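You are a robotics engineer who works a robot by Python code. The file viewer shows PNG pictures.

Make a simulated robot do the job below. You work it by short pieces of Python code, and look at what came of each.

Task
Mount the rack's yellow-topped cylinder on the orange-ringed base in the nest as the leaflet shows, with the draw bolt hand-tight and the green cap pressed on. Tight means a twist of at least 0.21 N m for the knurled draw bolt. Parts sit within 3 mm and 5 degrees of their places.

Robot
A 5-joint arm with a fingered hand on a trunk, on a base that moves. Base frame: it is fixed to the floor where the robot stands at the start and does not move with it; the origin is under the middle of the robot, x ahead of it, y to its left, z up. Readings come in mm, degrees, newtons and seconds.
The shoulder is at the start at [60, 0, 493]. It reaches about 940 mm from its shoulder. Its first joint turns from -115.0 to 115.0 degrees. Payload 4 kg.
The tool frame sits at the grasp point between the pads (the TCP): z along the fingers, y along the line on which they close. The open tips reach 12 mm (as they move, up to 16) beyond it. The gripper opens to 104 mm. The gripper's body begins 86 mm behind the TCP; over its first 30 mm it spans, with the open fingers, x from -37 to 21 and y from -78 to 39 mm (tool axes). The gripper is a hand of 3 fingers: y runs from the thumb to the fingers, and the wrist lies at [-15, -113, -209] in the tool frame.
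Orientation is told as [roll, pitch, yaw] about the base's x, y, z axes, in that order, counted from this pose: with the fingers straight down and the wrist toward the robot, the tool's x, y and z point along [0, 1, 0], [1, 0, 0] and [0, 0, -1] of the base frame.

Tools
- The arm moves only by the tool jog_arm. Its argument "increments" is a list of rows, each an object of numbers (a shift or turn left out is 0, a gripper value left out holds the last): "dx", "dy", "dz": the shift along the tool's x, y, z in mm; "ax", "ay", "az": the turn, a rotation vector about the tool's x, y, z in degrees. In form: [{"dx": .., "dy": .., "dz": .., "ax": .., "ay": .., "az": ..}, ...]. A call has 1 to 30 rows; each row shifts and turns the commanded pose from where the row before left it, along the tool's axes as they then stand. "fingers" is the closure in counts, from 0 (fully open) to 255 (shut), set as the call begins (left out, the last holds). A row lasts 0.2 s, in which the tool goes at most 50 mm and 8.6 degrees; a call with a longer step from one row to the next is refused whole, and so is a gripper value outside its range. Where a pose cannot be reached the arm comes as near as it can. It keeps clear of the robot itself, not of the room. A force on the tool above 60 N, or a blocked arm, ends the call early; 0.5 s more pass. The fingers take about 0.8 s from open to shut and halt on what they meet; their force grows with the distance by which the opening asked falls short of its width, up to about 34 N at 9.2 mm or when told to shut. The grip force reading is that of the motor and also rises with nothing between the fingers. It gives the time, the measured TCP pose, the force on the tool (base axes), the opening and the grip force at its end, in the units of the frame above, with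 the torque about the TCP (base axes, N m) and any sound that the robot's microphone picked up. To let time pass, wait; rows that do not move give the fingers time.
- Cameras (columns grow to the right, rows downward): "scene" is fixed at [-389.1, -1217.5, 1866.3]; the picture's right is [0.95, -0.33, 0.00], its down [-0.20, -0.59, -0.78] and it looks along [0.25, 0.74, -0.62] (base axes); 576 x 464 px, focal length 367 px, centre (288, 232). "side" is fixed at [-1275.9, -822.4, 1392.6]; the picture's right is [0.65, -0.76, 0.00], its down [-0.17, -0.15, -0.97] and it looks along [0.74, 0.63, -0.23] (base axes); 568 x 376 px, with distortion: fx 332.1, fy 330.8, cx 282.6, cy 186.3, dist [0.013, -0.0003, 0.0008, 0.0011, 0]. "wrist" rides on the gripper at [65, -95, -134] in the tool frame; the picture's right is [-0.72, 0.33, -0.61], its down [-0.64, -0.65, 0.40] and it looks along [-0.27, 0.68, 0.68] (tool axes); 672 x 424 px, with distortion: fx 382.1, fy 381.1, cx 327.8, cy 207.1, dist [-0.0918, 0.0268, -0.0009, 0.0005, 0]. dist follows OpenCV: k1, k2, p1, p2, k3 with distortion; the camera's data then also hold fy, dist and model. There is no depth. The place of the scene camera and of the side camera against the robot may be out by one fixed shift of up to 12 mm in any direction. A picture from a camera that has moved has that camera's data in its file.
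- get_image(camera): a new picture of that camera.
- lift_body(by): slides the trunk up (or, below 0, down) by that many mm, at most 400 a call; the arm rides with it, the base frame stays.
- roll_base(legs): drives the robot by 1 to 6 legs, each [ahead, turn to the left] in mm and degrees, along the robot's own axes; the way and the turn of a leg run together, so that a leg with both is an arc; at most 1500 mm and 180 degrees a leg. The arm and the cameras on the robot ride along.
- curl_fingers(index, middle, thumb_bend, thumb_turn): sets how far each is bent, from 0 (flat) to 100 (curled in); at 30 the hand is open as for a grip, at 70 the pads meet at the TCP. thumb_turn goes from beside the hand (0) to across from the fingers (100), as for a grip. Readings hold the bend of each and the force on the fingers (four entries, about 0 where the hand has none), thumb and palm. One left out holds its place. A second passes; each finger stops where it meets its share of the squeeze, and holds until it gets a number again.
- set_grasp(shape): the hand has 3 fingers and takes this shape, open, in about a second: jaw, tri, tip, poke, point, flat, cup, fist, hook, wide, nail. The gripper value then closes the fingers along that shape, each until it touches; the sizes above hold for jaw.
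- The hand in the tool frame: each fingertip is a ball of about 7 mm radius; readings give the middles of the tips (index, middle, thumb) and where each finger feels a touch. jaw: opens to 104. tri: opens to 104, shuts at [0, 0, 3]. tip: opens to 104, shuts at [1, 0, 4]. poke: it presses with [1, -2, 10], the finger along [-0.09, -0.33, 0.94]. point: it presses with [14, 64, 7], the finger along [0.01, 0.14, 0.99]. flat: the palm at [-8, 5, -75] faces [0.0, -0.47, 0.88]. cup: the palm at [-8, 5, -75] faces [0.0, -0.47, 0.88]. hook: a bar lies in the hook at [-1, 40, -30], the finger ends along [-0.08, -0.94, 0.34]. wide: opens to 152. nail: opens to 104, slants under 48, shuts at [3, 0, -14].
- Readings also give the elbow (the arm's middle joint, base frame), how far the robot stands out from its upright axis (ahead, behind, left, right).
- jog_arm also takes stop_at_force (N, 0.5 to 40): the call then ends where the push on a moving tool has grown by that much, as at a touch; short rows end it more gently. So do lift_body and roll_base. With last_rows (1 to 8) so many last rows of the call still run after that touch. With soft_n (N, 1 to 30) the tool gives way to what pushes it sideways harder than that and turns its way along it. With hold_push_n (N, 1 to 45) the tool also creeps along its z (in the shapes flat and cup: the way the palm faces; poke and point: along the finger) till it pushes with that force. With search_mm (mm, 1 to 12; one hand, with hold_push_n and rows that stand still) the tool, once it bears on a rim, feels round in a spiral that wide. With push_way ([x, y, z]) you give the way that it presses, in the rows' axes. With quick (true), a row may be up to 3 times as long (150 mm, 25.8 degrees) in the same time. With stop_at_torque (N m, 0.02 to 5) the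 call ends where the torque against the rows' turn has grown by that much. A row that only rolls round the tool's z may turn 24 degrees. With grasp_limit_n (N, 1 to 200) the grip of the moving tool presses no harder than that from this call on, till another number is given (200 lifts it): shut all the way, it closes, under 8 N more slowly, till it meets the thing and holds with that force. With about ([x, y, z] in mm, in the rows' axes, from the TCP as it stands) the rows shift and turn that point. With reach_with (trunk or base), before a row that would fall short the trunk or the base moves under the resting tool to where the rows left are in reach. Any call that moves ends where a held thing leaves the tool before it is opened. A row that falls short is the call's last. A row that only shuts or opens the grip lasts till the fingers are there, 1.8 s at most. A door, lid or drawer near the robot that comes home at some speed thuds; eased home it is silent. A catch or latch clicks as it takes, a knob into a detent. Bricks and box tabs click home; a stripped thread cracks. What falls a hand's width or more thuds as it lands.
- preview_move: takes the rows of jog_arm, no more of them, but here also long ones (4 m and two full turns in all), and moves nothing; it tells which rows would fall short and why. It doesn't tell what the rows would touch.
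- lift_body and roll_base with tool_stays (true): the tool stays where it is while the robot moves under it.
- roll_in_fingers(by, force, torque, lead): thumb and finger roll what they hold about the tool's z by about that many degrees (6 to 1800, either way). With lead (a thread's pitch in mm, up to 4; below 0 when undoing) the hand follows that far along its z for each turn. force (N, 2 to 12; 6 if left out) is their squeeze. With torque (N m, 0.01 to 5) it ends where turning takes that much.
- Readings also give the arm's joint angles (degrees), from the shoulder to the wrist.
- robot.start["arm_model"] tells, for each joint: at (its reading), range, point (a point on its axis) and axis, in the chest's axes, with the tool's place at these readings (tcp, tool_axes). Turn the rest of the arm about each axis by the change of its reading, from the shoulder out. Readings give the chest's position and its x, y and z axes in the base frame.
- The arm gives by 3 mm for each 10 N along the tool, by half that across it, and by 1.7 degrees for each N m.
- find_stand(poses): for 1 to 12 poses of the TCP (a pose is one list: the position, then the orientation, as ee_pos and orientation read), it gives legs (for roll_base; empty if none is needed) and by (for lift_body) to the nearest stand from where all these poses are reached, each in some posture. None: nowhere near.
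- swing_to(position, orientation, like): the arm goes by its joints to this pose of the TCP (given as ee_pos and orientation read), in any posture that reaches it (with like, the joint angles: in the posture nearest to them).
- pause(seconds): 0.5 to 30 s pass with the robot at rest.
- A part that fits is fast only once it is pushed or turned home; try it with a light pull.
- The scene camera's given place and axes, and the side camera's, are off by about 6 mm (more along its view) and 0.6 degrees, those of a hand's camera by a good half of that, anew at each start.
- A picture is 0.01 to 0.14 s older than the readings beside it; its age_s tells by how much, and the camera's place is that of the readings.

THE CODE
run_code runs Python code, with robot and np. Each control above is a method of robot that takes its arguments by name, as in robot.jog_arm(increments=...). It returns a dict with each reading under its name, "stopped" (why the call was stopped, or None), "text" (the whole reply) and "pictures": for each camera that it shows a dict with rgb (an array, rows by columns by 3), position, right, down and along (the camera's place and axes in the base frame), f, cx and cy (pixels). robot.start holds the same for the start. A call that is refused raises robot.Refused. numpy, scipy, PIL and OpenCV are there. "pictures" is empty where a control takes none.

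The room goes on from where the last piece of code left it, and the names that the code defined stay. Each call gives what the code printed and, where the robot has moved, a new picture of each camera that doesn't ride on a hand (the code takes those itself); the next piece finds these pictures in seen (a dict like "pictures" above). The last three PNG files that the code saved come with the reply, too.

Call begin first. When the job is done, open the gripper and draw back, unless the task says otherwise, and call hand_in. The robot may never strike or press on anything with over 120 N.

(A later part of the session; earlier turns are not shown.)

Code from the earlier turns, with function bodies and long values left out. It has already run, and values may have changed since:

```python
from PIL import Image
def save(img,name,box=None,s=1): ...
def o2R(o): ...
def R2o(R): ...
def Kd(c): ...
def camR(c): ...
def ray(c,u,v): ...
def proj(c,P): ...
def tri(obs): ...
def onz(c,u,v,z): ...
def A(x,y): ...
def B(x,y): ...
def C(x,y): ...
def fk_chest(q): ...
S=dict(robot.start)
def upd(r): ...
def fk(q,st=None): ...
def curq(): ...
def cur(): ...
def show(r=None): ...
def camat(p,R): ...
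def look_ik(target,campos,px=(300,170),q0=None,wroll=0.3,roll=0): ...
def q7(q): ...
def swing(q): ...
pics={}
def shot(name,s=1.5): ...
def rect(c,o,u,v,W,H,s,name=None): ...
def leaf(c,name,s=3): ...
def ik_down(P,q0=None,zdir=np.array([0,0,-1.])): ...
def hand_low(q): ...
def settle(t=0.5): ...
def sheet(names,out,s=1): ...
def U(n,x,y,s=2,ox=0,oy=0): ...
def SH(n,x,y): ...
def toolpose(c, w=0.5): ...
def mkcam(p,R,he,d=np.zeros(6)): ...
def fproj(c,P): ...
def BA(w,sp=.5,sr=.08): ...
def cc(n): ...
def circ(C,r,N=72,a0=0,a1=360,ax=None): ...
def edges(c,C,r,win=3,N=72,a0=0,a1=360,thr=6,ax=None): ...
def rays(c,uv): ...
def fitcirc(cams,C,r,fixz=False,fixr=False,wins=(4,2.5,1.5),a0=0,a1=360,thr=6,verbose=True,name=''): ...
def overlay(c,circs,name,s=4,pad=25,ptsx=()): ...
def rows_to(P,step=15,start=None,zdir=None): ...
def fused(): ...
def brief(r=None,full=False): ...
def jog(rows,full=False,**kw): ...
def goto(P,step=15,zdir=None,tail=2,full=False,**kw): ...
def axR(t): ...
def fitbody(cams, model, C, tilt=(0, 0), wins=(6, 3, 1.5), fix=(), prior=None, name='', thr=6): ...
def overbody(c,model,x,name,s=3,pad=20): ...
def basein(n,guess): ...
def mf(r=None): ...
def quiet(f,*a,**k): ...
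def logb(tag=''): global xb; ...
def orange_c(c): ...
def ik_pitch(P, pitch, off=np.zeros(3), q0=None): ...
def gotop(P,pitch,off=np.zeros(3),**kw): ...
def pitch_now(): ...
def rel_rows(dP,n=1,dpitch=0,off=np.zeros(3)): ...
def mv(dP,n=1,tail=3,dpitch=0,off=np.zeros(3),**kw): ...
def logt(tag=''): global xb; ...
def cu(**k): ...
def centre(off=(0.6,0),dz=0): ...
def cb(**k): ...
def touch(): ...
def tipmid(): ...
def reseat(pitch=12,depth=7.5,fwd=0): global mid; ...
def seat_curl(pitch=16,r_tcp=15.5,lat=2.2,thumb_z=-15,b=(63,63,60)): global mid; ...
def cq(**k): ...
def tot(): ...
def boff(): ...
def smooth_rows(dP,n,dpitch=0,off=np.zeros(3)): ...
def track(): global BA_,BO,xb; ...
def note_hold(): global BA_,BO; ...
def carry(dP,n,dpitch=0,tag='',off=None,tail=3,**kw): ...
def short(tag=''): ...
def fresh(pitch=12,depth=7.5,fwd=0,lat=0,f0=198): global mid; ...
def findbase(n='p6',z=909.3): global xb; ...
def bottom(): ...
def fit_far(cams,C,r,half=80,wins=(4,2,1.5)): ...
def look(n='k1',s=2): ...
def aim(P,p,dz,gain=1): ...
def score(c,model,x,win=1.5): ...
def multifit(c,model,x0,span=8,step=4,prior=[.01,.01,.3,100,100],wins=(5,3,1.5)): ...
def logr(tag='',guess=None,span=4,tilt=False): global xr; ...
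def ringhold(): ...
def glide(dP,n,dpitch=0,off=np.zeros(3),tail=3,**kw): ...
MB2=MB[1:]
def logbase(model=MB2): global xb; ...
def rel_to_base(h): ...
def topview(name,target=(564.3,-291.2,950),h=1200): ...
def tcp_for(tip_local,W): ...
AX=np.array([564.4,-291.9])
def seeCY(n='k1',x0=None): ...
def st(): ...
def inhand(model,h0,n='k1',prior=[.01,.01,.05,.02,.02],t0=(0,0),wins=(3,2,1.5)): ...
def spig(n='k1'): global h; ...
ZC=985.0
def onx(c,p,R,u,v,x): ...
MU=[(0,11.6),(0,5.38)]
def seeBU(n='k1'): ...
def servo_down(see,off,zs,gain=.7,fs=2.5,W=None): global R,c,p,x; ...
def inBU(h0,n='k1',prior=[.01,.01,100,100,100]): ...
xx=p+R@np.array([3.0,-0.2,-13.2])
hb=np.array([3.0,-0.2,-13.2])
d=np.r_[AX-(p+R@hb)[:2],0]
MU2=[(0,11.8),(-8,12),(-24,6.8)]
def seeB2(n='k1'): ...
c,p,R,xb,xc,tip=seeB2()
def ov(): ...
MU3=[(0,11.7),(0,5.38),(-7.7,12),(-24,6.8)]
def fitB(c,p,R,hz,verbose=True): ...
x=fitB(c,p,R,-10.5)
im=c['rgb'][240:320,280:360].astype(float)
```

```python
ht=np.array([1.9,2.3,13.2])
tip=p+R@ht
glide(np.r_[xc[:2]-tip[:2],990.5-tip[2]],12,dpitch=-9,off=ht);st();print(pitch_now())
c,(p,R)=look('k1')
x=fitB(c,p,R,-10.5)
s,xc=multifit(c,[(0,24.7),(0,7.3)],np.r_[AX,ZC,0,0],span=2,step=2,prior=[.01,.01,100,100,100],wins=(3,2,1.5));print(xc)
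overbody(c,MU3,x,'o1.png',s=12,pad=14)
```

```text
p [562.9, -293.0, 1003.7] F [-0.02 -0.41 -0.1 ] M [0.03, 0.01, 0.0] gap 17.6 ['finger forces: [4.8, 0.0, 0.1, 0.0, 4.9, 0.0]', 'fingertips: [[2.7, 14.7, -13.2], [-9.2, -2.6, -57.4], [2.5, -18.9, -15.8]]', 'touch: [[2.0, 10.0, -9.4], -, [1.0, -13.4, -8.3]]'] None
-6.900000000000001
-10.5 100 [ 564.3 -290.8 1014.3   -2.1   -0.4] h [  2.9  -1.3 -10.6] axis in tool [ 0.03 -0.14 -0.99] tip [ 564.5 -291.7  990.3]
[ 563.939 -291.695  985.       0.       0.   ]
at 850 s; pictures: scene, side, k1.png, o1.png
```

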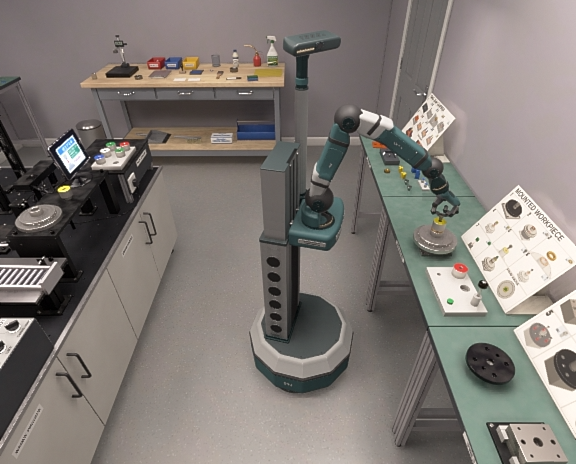

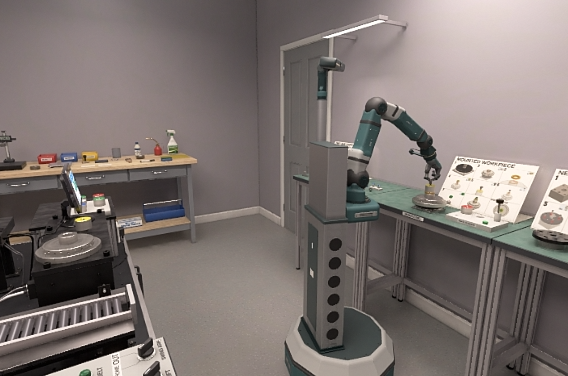

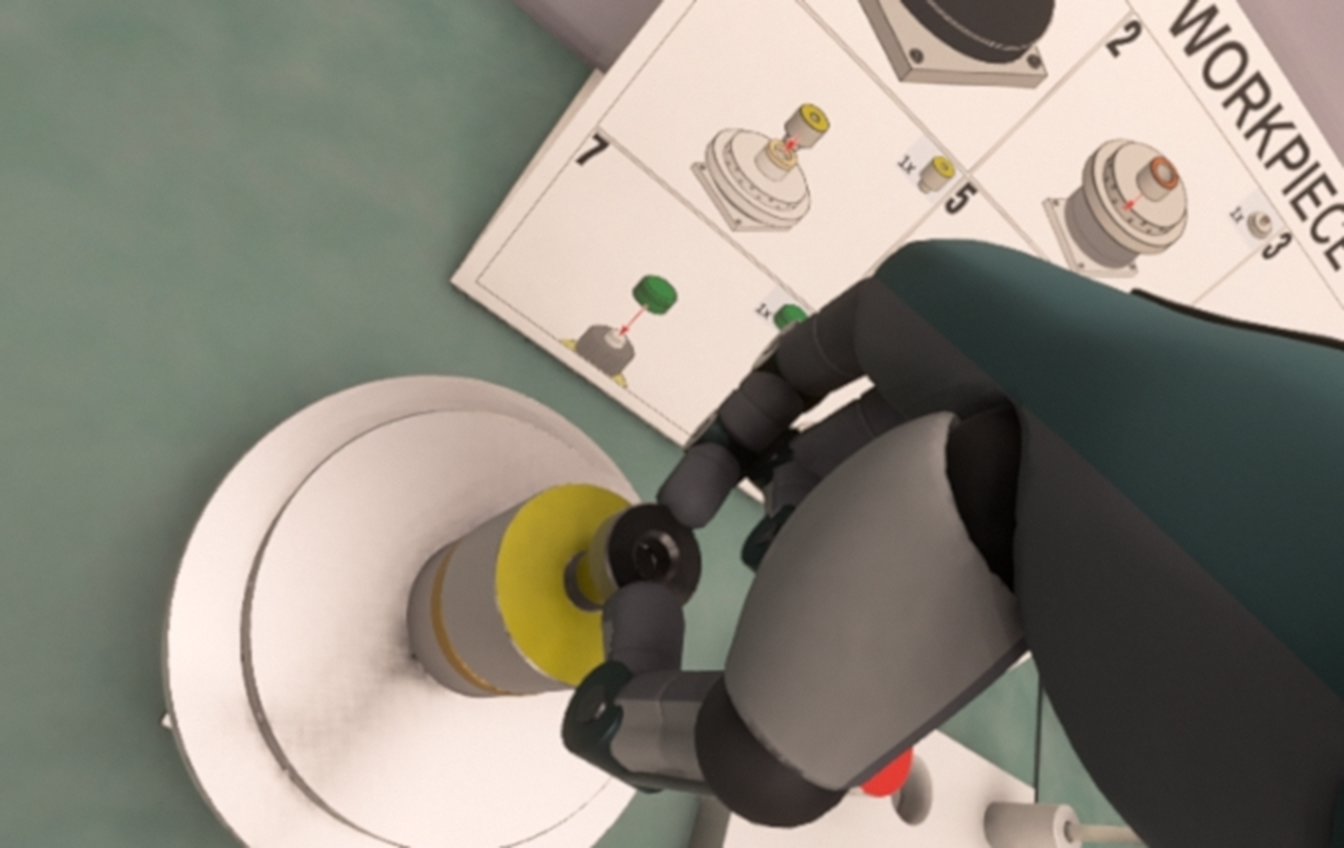

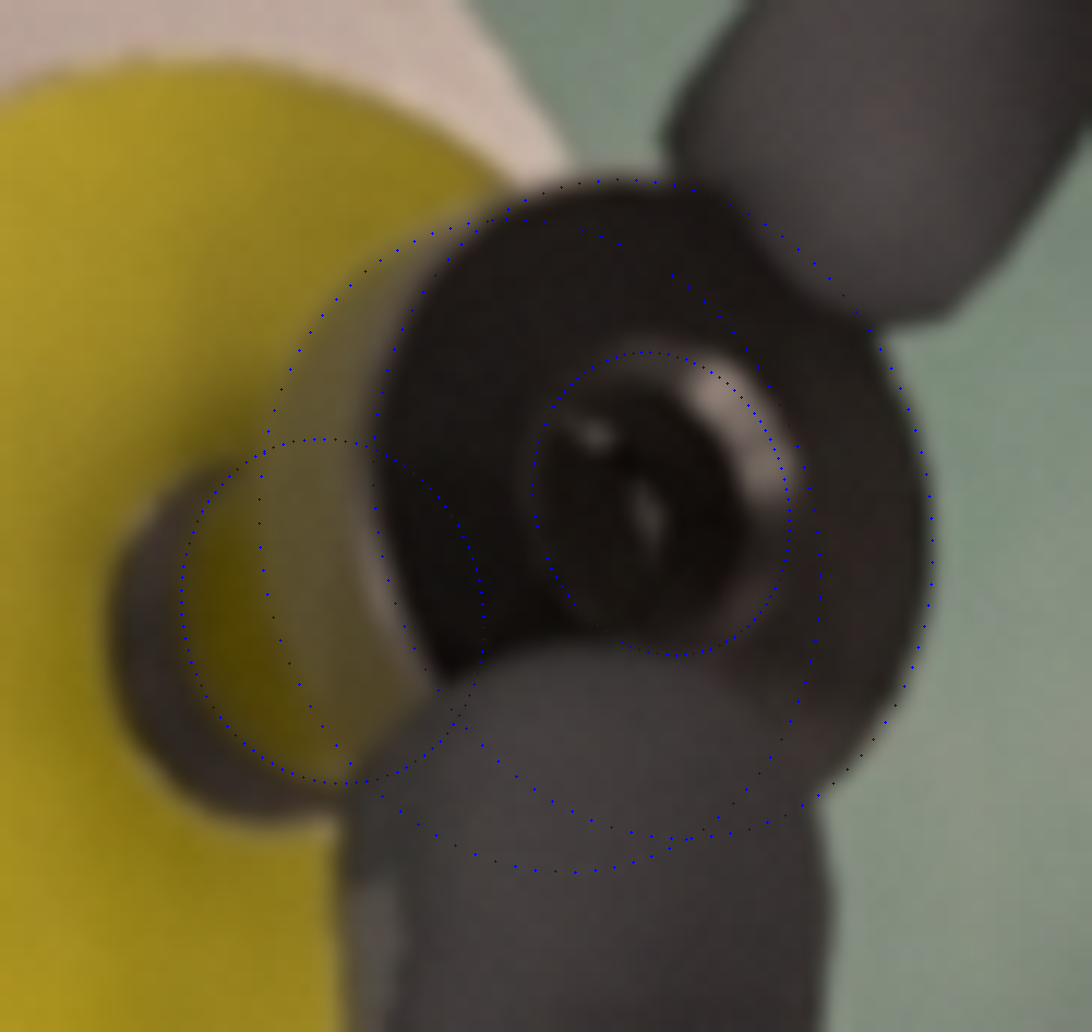

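```python
def stepB():
    global c,p,R,x,xc,tip,hx
    c,(p,R)=look('k1')
    A0=R@hA;t0=np.degrees([-np.arcsin(A0[1]),np.arcsin(A0[0])])
    x=quiet(fitbody,[c],MU3,p+R@hx,x[3:],prior=[.03,.03,100,.03,.03],wins=(1.5,1.2,1),thr=3)
    xc=quiet(fitbody,[c],[(0,24.7)],np.r_[xc[:2],ZC],prior=[.01,.01,100,100,100],wins=(3,2,1.5))
    tip=x[:3]-axR(x[3:])[:,2]*24
    print('p',p.round(1),'pitch %.1f'%pitch_now(),'tilt',x[3:].round(1),'h',((x[:3]-p)@R).round(1),'tip',tip.round(1),'cyl',xc[:2].round(1),'e',(xc[:2]-tip[:2]).round(1),'F',mf(),'gap',S['finger_gap'],touch())
hx=(x[:3]-p)@R;hA=axR(x[3:])[:,2]@R
stepB()
for i in range(5):
    e=xc[:2]-tip[:2]
    mv(np.r_[np.clip(e*.5,-.7,.7),-1.6],n=1,off=ht);stepB()
    if mf()[2]>0.7 or S['stopped']: break
overbody(c,MU3,x,'o1.png',s=12,pad=14)
```

```text
p [ 563.1 -293.4 1003.6] pitch -6.9 tilt [-2.5  0.5] h [  3.   -1.2 -10.6] tip [ 564.3 -291.9  990.3] cyl [ 563.6 -291.9] e [-0.6 -0. ] F [-0.02 -0.41 -0.1 ] gap 17.6 ['touch: [[2.0, 10.0, -9.4], -, [1.0, -13.4, -8.3]]']
p [ 564.1 -292.6 1002.7] pitch -6.9 tilt [-2.9  0.5] h [  3.   -1.2 -10.6] tip [ 565.3 -291.1  989.3] cyl [ 564.9 -291. ] e [-0.4  0.1] F [-0.15 -0.06 -0.36] gap 17.6 ['touch: [[2.4, 9.9, -9.3], -, [1.2, -12.9, -8.1]]']
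p [ 564.3 -292.3 1001.3] pitch -6.9 tilt [-2.9  0.2] h [  3.   -1.2 -10.6] tip [ 565.6 -290.9  988. ] cyl [ 565.2 -290.9] e [-0.4 -0. ] F [-0.04 -0.02 -0.31] gap 17.6 ['touch: [[2.8, 9.2, -9.6], -, [1.7, -12.7, -7.6]]']
p [ 563.5 -292.8  998.8] pitch -6.9 tilt [-2.4  0.7] h [  3.   -1.2 -10.6] tip [ 564.7 -291.2  985.5] cyl [ 564.6 -291. ] e [-0.1  0.3] F [ 0.16  0.21 -0.64] gap 17.6 ['touch: [[1.7, 10.2, -9.6], -, [1.2, -12.2, -7.7]]']
p [ 562.8 -292.9  997.7] pitch -6.9 tilt [-2.4  1.4] h [  3.   -1.3 -10.6] tip [ 563.6 -291.2  984.4] cyl [ 564.  -291.4] e [ 0.4 -0.2] F [-0.26  0.01 -0.16] gap 17.6 ['touch: [[2.3, 10.2, -9.7], -, [1.0, -13.1, -8.3]]']
p [ 563.6 -293.2  996.2] pitch -6.9 tilt [-2.4  1.5] h [  3.   -1.3 -10.6] tip [ 564.3 -291.5  982.9] cyl [ 564.6 -291.7] e [ 0.4 -0.1] F [-0.05 -0.19 -0.47] gap 17.6 ['touch: [[1.9, 10.4, -10.1], -, [0.2, -12.9, -7.5]]']
at 854 s; pictures: scene, side, k1.png, o1.png
```

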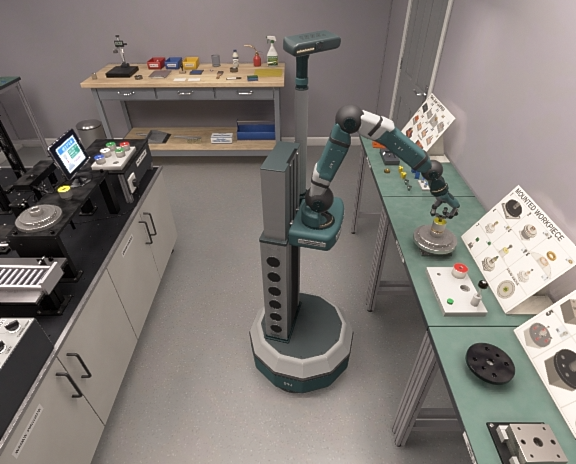

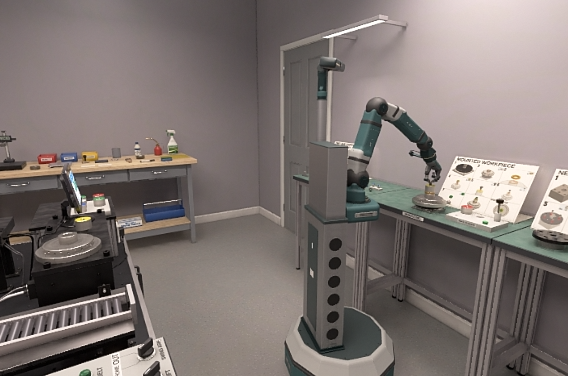

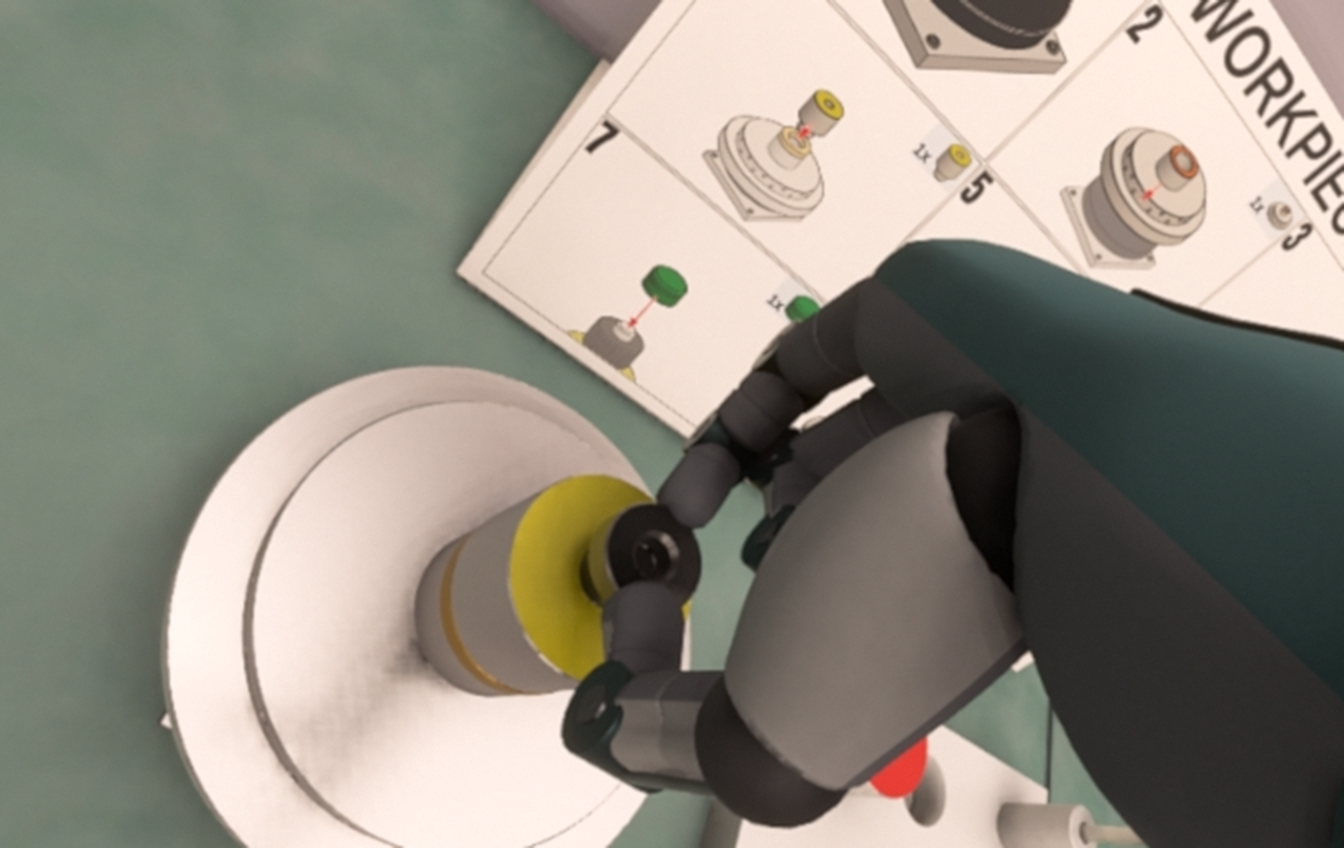

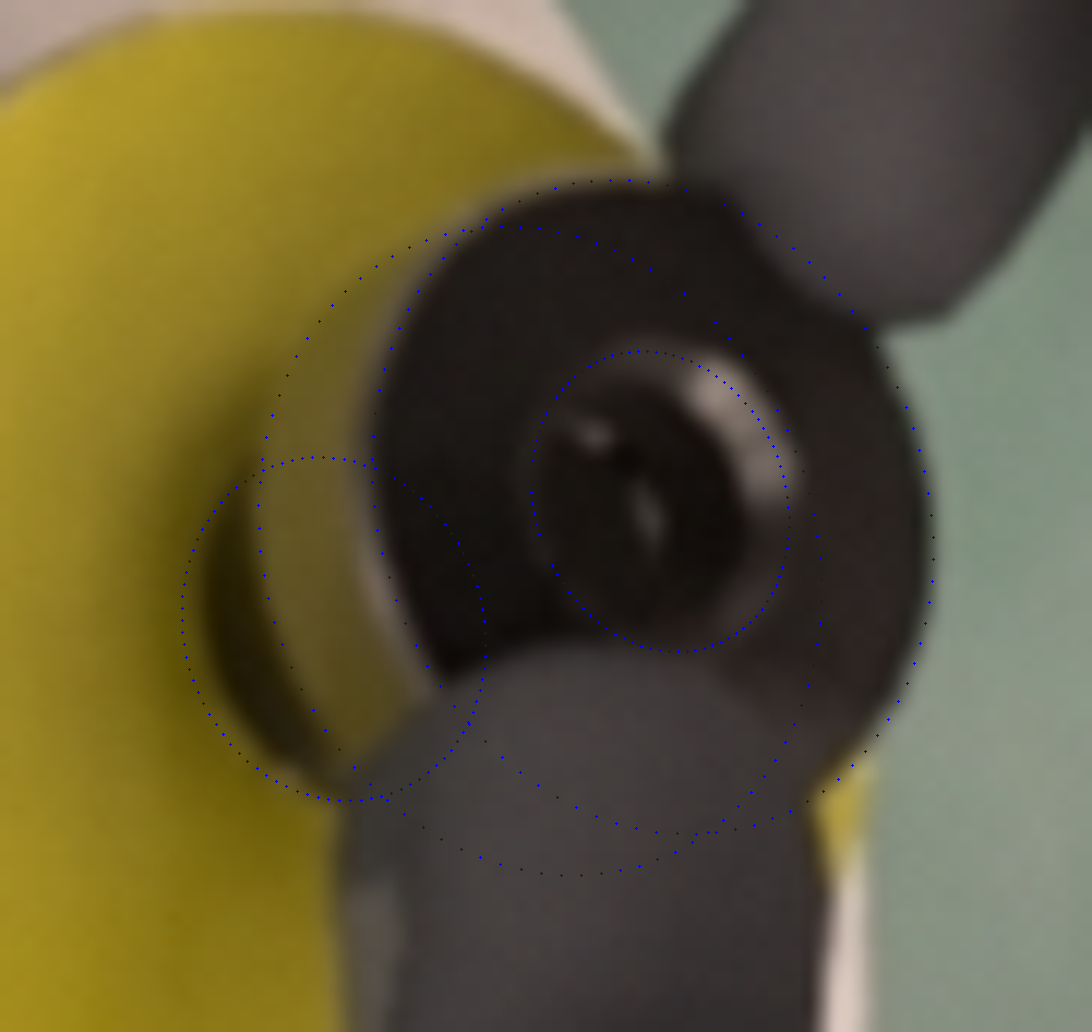

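```python
for i in range(10):
    e=xc[:2]-x[:2]
    mv(np.r_[np.clip(e*.4,-.6,.6),-1.8],n=1,off=ht);stepB()
    if mf()[2]>0.8 or S['stopped']: break
st()
overbody(c,MU3,x,'o1.png',s=12,pad=14)
```

```text
p [ 563.6 -292.4  994.4] pitch -6.9 tilt [-3.1  0.3] h [  2.9  -1.4 -10.6] tip [ 564.7 -291.   981.1] cyl [ 564.6 -290.8] e [-0.1  0.2] F [-0.16 -0.33 -0.41] gap 17.6 ['touch: [[1.8, 10.2, -9.7], -, [0.7, -13.3, -7.5]]']
p [ 563.3 -293.9  992.1] pitch -6.9 tilt [-1.  -0.1] h [  2.9  -1.2 -10.6] tip [ 564.8 -291.8  978.7] cyl [ 564.4 -291.3] e [-0.4  0.4] F [-0.01  0.44  0.18] gap 17.6 ['touch: [[2.2, 10.2, -10.7], -, [0.6, -12.9, -7.5]]']
p [ 563.2 -293.2  990.9] pitch -6.9 tilt [-0.9 -0.9] h [  2.9  -1.1 -10.6] tip [ 565.  -291.   977.5] cyl [ 564.8 -290.8] e [-0.2  0.2] F [ 0.54  0.13 -0.16] gap 17.6 ['touch: [[2.6, 9.9, -9.5], -, [0.6, -13.0, -7.9]]']
p [ 563.5 -294.   988.8] pitch -6.9 tilt [-1.2 -0.5] h [  2.9  -1.1 -10.6] tip [ 565.2 -292.   975.4] cyl [ 565.1 -291.6] e [-0.1  0.3] F [ 0.61 -0.52 -0.17] gap 17.6 ['touch: [[2.5, 10.2, -10.3], -, [0.8, -13.7, -7.6]]']
p [ 562.4 -293.4  987.3] pitch -6.9 tilt [-1.8  0.4] h [  3.   -1.1 -10.6] tip [ 563.7 -291.6  974. ] cyl [ 563.8 -291.2] e [0.1 0.4] F [ 0.37  0.06 -0.49] gap 17.6 ['touch: [[1.4, 10.5, -9.7], -, [0.5, -13.2, -8.0]]']
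p [ 562.9 -293.1  985.6] pitch -6.9 tilt [-1.8  1.4] h [  3.3  -0.6 -10.7] tip [ 564.5 -291.2  972.3] cyl [ 564.2 -290.3] e [-0.3  0.9] F [ 0.23 -0.38 -0.04] gap 17.0 ['touch: [[1.5, 10.9, -10.3], -, [1.9, -12.0, -7.6]]']
p [ 561.7 -293.8  984.3] pitch -6.9 tilt [-1.8  1.7] h [  2.8  -0.9 -10.6] tip [ 562.6 -292.2  971. ] cyl [ 564.  -291.8] e [1.4 0.4] F [ 0.07 -1.    0.23] gap 17.3 ['touch: [[2.2, 11.1, -9.9], -, [1.1, -12.5, -7.8]]']
p [ 561.3 -292.4  981.8] pitch -6.9 tilt [-1.2  3.2] h [  2.6  -1.1 -10.6] tip [ 561.3 -290.6  968.5] cyl [ 563.4 -290.1] e [2.1 0.5] F [-0.16 -1.12  0.12] gap 17.3 ['touch: [[2.3, 11.0, -9.8], -, [1.1, -11.6, -8.3]]']
p [ 563.7 -294.   981.1] pitch -6.6 tilt [-0.4  3.3] h [  2.4  -1.3 -10.6] tip [ 563.3 -292.   967.8] cyl [ 565.4 -291.5] e [2.1 0.5] F [-1.83 -1.36  3.65] gap 17.4 ['touch: [[3.0, 13.5, -8.9], -, [0.6, -11.4, -9.5]]']
  p [563.4, -293.9, 980.5] F [-1.83 -1.36  3.65] M [0.01, -0.07, 0.01] gap 17.4 ['finger forces: [8.8, 0.0, 0.0, 0.0, 7.5, 0.0]', 'fingertips: [[3.3, 15.4, -13.0], [-9.2, -2.6, -57.4], [2.4, -17.0, -15.3]]', 'touch: [[3.0, 13.5, -8.9], -, [0.6, -11.4, -9.5]]'] None
at 862 s; pictures: scene, side, k1.png, o1.png
```

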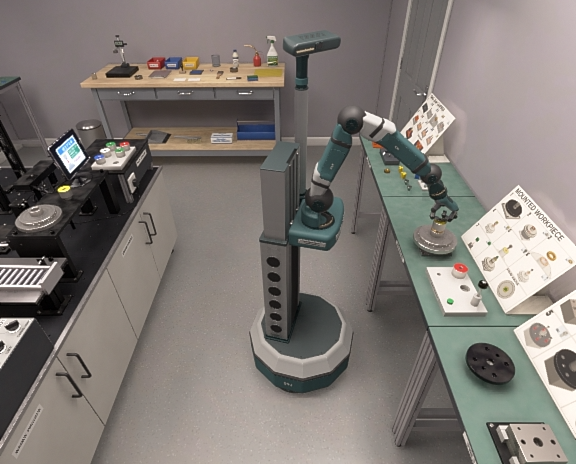

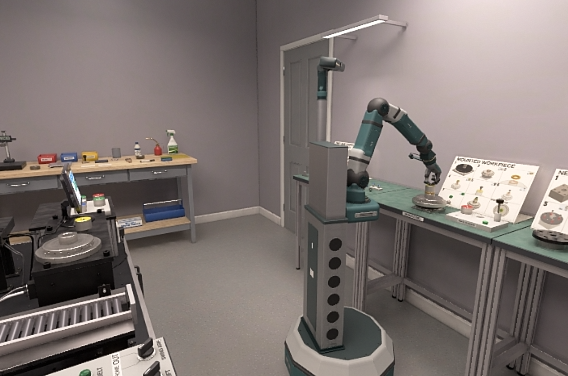

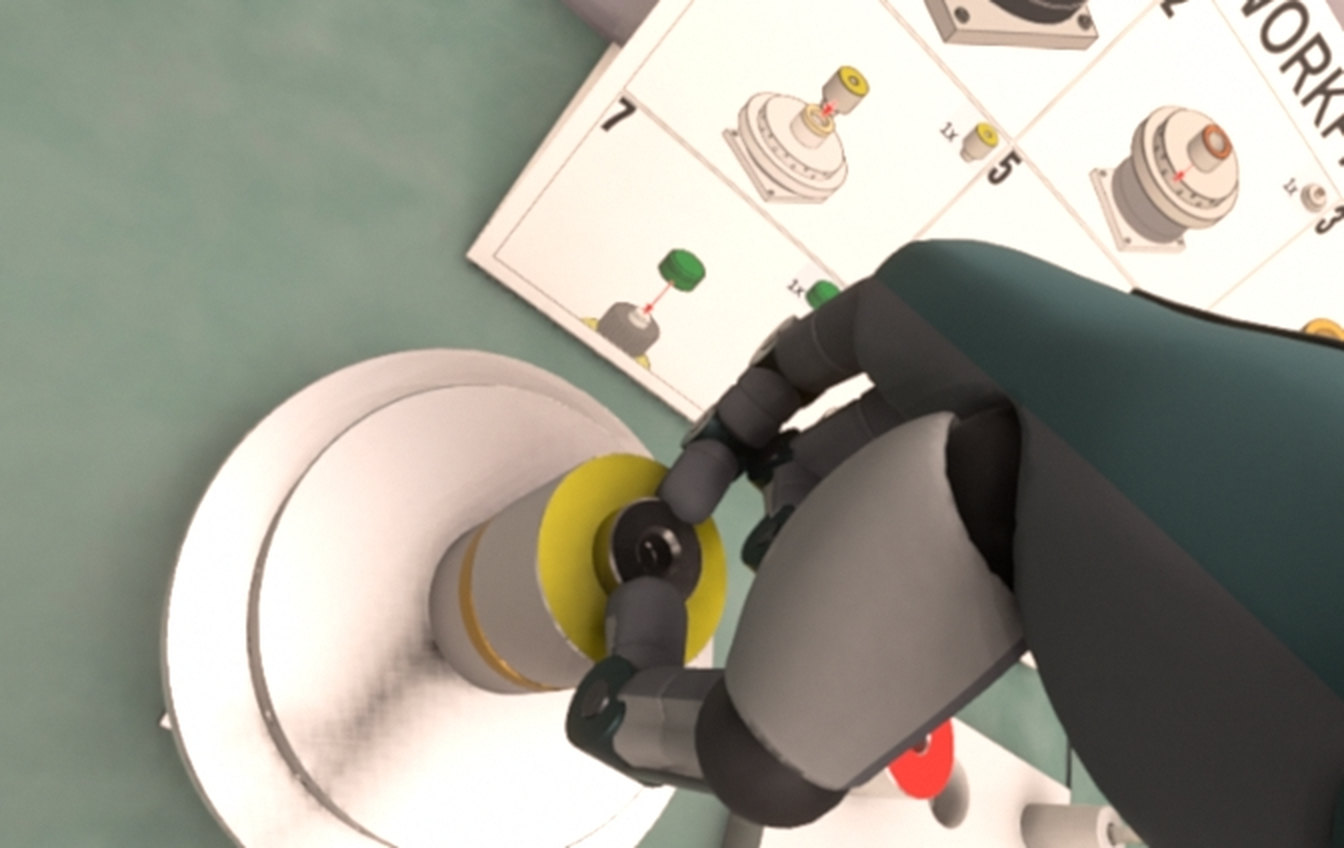

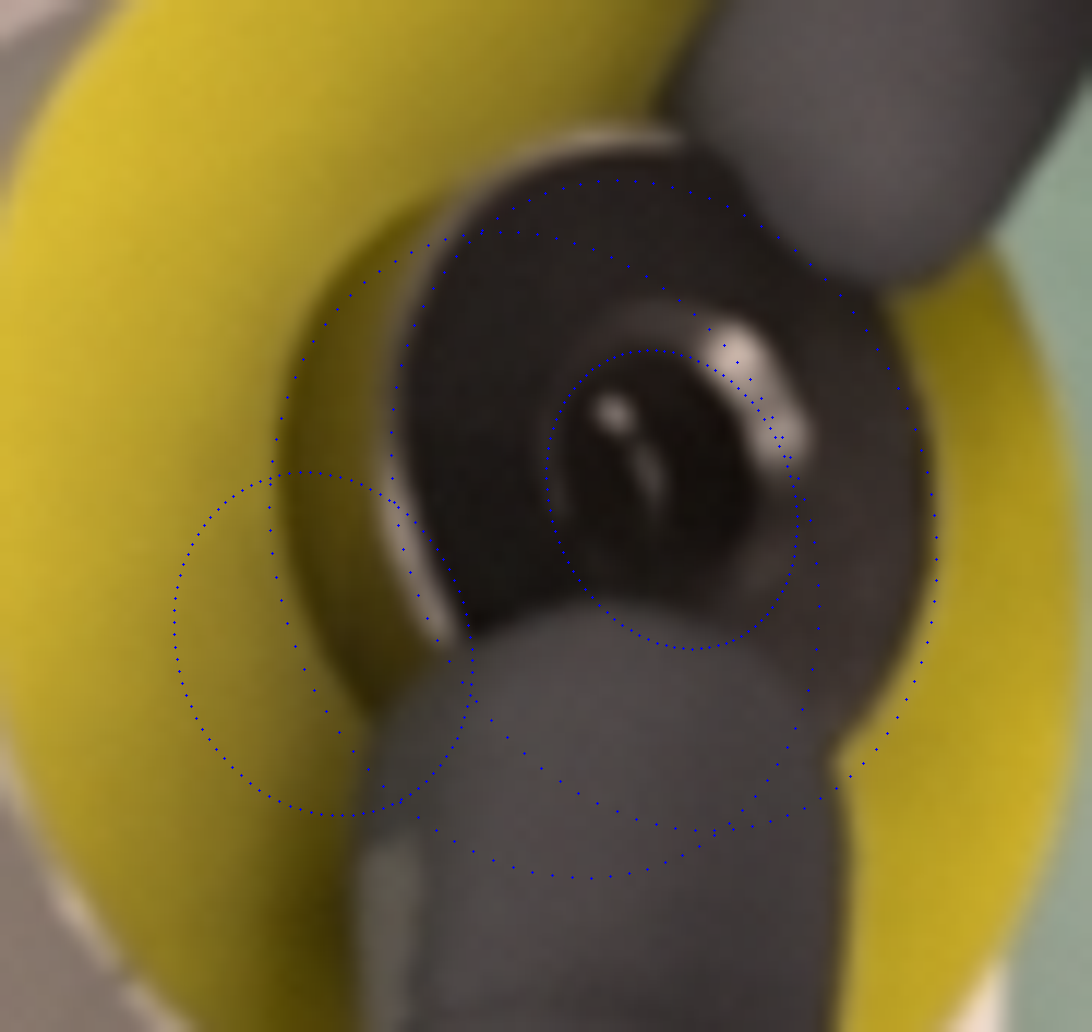

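```python
mv([0,0,1.5],tail=2);st()
mv([0,0,0],tail=4,fingers=165);st()
glide([0,0,55],8,dpitch=6.7);st()
c1,(p,R)=look('k2')
c=topview('t4',target=(564.3,-291.2,993),h=1245)
xb=fitbody([c],MB2,[564.4,-291.8,943.3],prior=[.01,.01,100,100,100],name='base')
xc=fitbody([c,c1],[(0,24.7)],np.r_[AX,985],prior=[.01,.01,.01,100,100],name='cyl',wins=(3,2,1.5))
xu=fitbody([c,c1],MU,np.r_[xc[:2],993],prior=[.01,.01,.01,100,100],name='bush',wins=(2,1.5,1))
a=overlay(c,[np.r_[xu[:3],11.6],np.r_[xu[:3],5.38],np.r_[xc[:3],24.7]],'o1.png',s=8,pad=10)
a=overlay(c1,[np.r_[xu[:3],11.6],np.r_[xu[:2],xc[2],12],np.r_[xc[:3],24.7]],'o2.png',s=8,pad=10)
```

```text
p [563.4, -293.7, 980.7] F [-0.86 -1.37  0.99] M [0.01, -0.03, -0.02] gap 17.4 ['finger forces: [5.6, 0.0, 0.0, 0.0, 5.6, 0.1]', 'fingertips: [[3.3, 15.4, -13.0], [-9.2, -2.6, -57.4], [1.9, -17.9, -15.1]]', 'touch: [[2.8, 11.1, -9.9], -, [-0.5, -12.3, -7.8]]'] None
  p [563.7, -293.3, 981.9] F [ 0.5  -0.58  0.94] M [0.0, -0.03, -0.03] gap 37.7 ['finger forces: [3.1, 0.1, 0.0, 0.0, 0.0, 0.0]', 'fingertips: [[0.9, 26.0, -13.9], [-9.4, -4.0, -47.1], [2.1, -27.0, -15.5]]', 'touch: [[2.2, 22.8, -6.2], -, -]'] None
  p [563.1, -292.1, 1035.6] F [ 0.26 -0.27  0.09] M [-0.02, -0.01, -0.03] gap 37.7 ['finger forces: [0.0, 0.0, 0.1, 0.0, 0.0, 0.1]', 'fingertips: [[2.0, 24.7, -13.8], [-9.4, -4.0, -47.1], [2.1, -27.0, -15.5]]'] None
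[ 566.678 -276.304 1244.25 ] (np.float64(1026.8997509666613), np.float64(118.62726574356981))
base [ 564.06 -292.09  943.3     0.      0.  ] n 124 mad 0.24
cyl [ 563.68 -291.45  984.77   -0.      0.  ] n 113 mad 0.14
bush [ 563.75 -291.4   990.81    0.     -0.  ] n 241 mad 0.08
at 870 s; pictures: scene, side, t4.png, o1.png, o2.png
```

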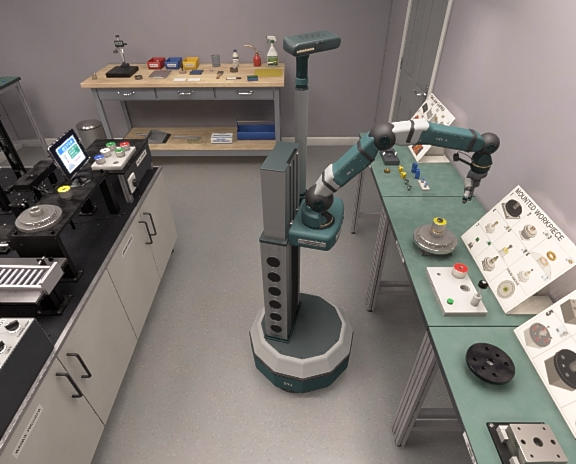

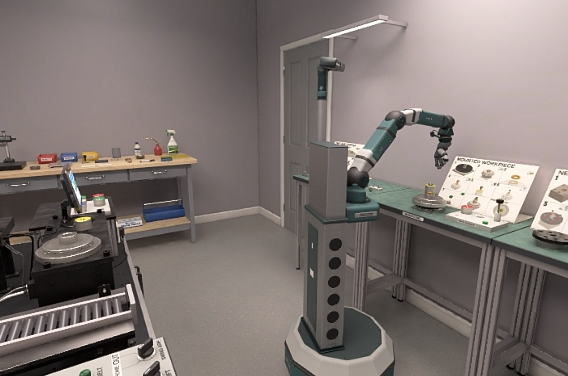

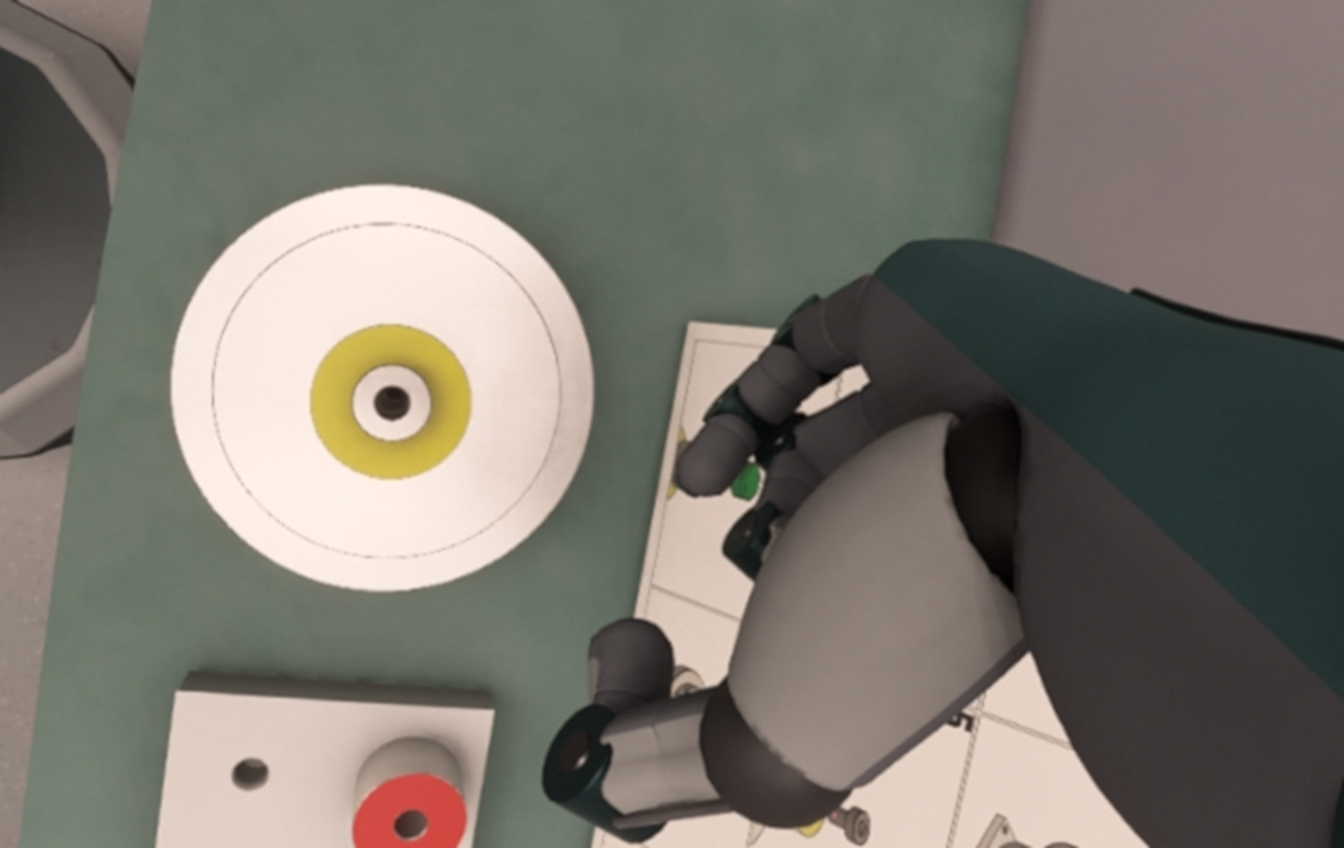

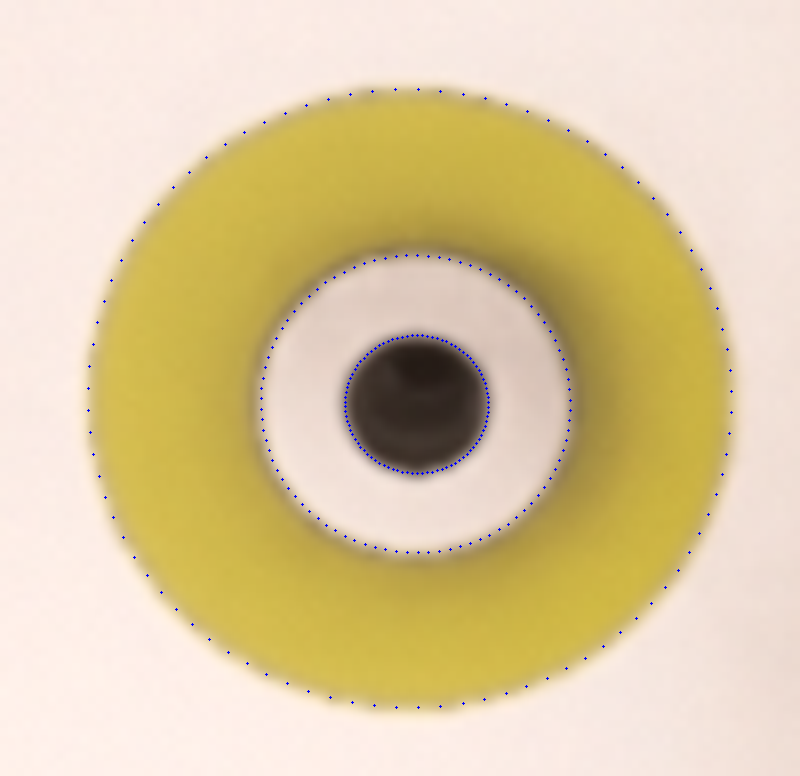

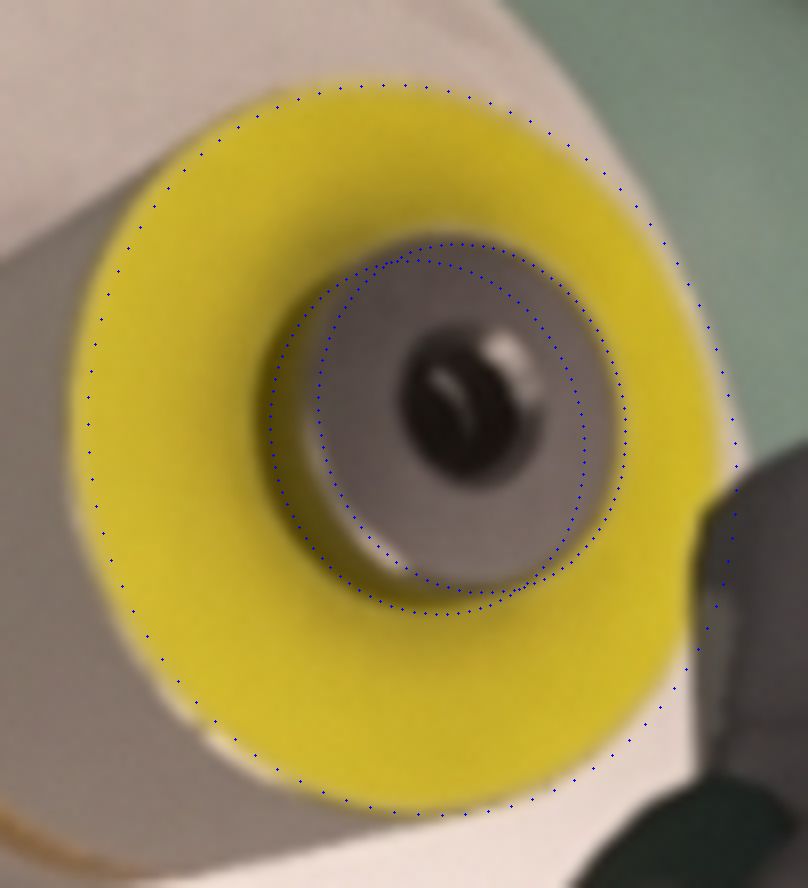

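```python
ZU=991.0
swing(ik_down(np.array([470,-430,1100.])))
r=upd(robot.set_grasp(shape='tri'));mv([0,0,0],tail=4,fingers=130,grasp_limit_n=200)
BO=np.array([491,-620.7,983.])
swing(ik_down(np.array([430,-600,1030.])));settle()
c1,(p,R)=look('d1');print((BO-p)@R)
swing(ik_down(np.array([480,-620,1060.])));settle()
c2,(p,R)=look('d2');print((BO-p)@R)
print(robot.start['arm_model'])
```

```text
{'stopped': None, 'time_s': 871.6, 'ee_pos': [470.0, -430.9, 1100.5], 'orientation': [0.0, -0.2, -46.7], 'contact_force': [-0.4, -0.4, -0.1], 'moment': [0.01, 0.01, 0.03], 'finger_gap': 37.7, 'grasp_force': 0.0, 'joint angles': [12.3, -1.1, 0.0, 112.4, 0.0, 31.5, 0.0], 'robot x, y, heading': [77.6, -51.8, -34.5], 'chest position': [73.8, -51.0, 1062.4]}
{'stopped': None, 'time_s': 876.4, 'ee_pos': [431.0, -600.7, 1029.8], 'orientation': [0.0, 0.1, -60.6], 'contact_force': [0.1, -0.3, -0.1], 'moment': [0.02, 0.0, 0.0], 'finger_gap': 50.8, 'grasp_force': 0.1, 'joint angles': [26.3, 20.5, 0.0, 96.7, 0.0, 25.8, -0.1], 'robot x, y, heading': [77.6, -51.8, -34.5], 'chest position': [73.8, -51.3, 1062.4]}
[42.487 47.419 46.777]
{'stopped': None, 'time_s': 877.9, 'ee_pos': [480.1, -619.4, 1060.2], 'orientation': [0.0, 0.1, -57.8], 'contact_force': [-0.2, -0.7, -1.0], 'moment': [0.02, 0.0, -0.04], 'finger_gap': 50.8, 'grasp_force': 0.0, 'joint angles': [23.3, 26.1, 0.0, 83.2, 0.0, 33.8, 0.1], 'robot x, y, heading': [77.6, -51.8, -34.5], 'chest position': [73.9, -51.1, 1062.4]}
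[ 8.471  7.198 76.918]
{'at': [66.72, -17.76, 0.0, 48.93, 0.0, 83.27, 2.99], 'range': [[-112.0, 112.0], [-18.0, 155.0], [0.0, 0.0], [2.0, 147.0], [0.0, 0.0], [-115.0, 115.0], [-172.0, 172.0]], 'point': [[60.0, 0.0, -99.9], [60.0, 0.0, 0.1], [47.7, 28.5, 97.0], [33.2, 62.3, 334.7], [43.7, 37.8, 451.1], [93.1, -76.9, 657.4], [118.2, -135.4, 628.5]], 'axis': [[0.0, 0.0001, -1.0], [0.9186, 0.3952, 0.0], [0.0, 0.0, 0.0], [0.9186, 0.3952, 0.0], [0.0, 0.0, 0.0], [0.9186, 0.3952, 0.0], [0.3597, -0.8363, -0.4138]], 'slides': [False, False, False, False, False, False, False], 'tcp': [187.7, -254.0, 528.7], 'tool_axes': [[0.9259, 0.3748, 0.0475], [0.3086, -0.8229, 0.4771], [0.2179, -0.427, -0.8776]]}
at 878 s; pictures: scene, side, d1.png, d2.png
```

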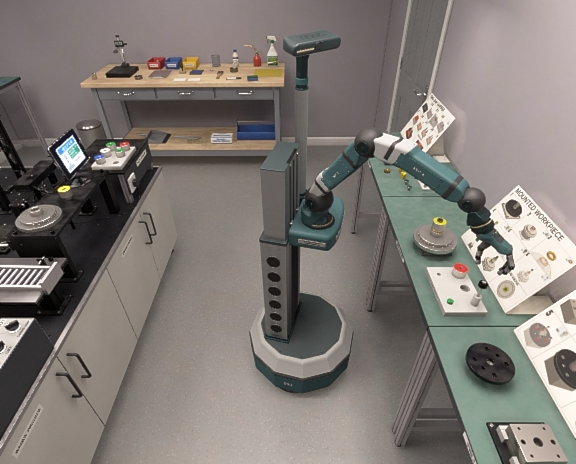

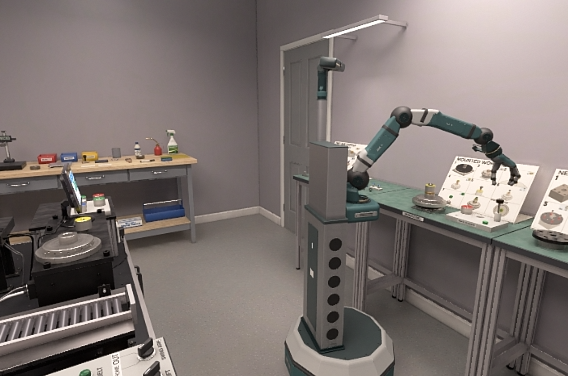

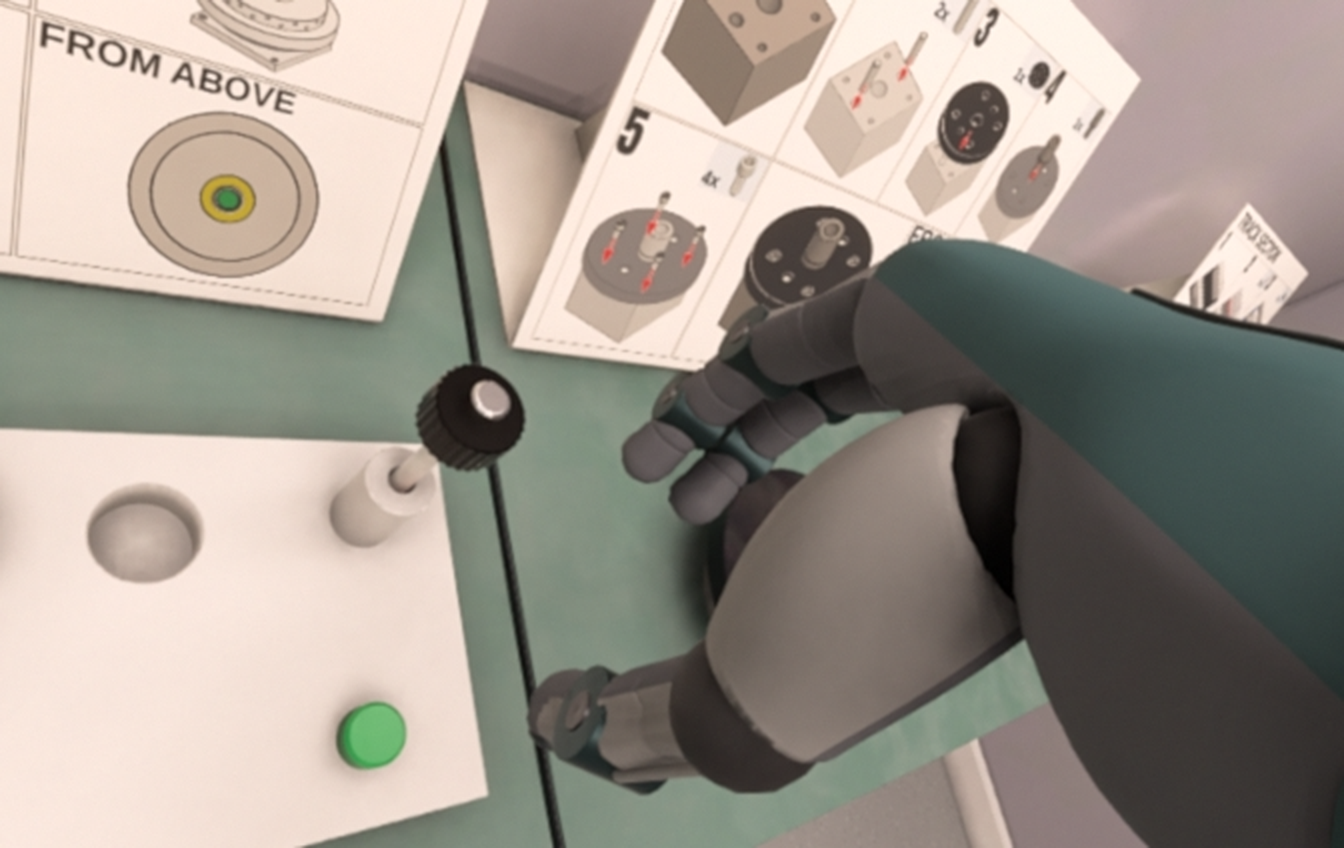

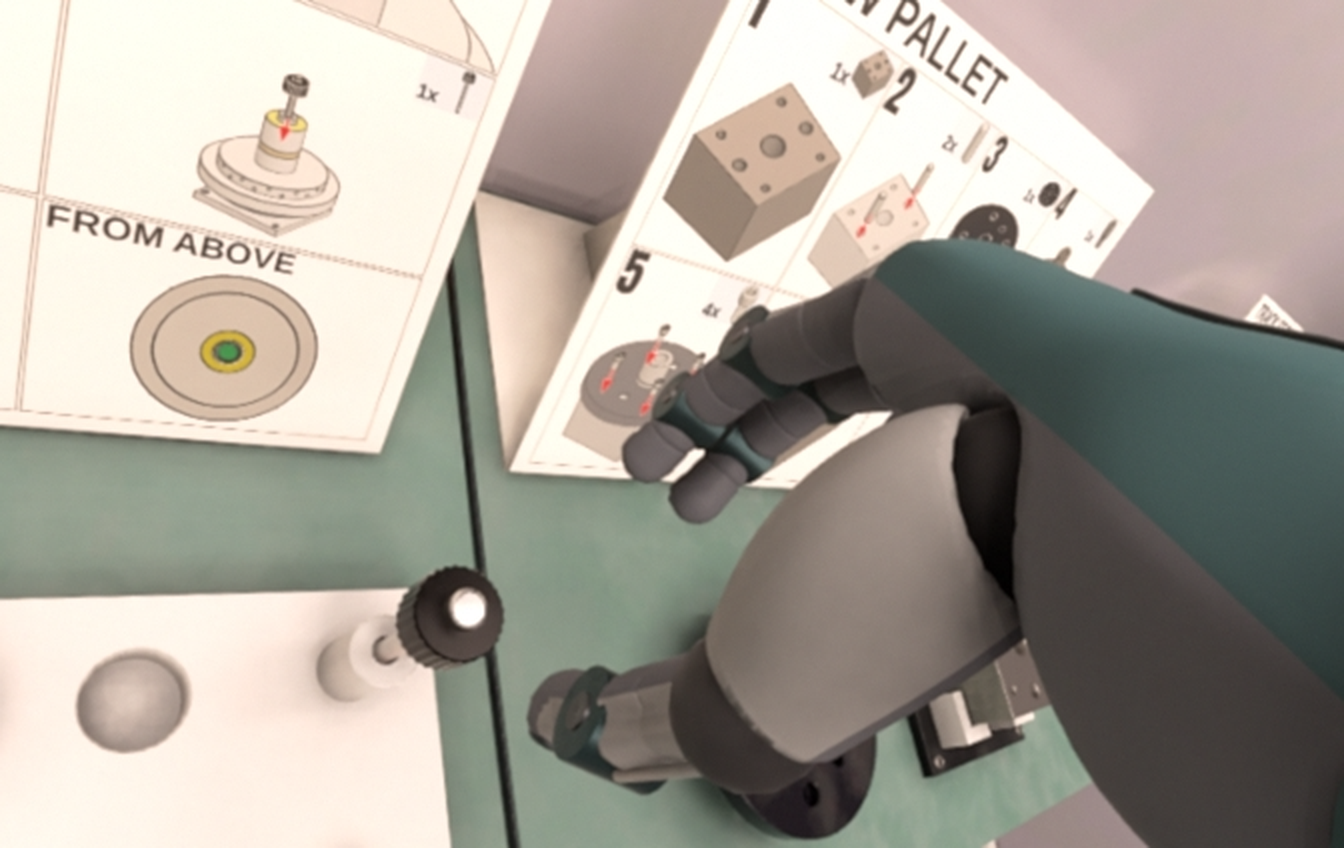

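```python
cs=[cc('d1'),cc('d2'),cc('y1')]
xs=fitcirc(cs[:2],BO,5.3,name='stud',wins=(3,2,1))
xk=fitcirc(cs[:2],BO-[0,0,7],14,name='knobtop',wins=(3,2,1.5))
xl=fitcirc(cs[:2],np.r_[BO[:2],913.5],12.5,name='sleeve',wins=(3,2,1.5))
def gam(im,g=.55): return (255*(im/255.)**g).astype(np.uint8)
ims=[]
for c in cs:
    c=dict(c);c['rgb']=gam(c['rgb'])
    ims.append(overlay(c,[xs,np.r_[xs[:2],xs[2]-7,14.5],np.r_[xs[:2],xs[2]-25,14.5],xl,np.r_[xl[:3],4]],None,s=8,pad=8))
for i in range(3): Image.fromarray(ims[i]).save('o%d.png'%(i+1))
```

```text
stud [ 490.52 -615.55  989.18    5.69] n 137 mad 0.15
knobtop [ 489.93 -615.35  983.45   14.17] n 143 mad 0.10
sleeve [ 490.14 -615.15  922.43   12.58] n 102 mad 0.17
at 878 s; pictures: o1.png, o2.png, o3.png
```

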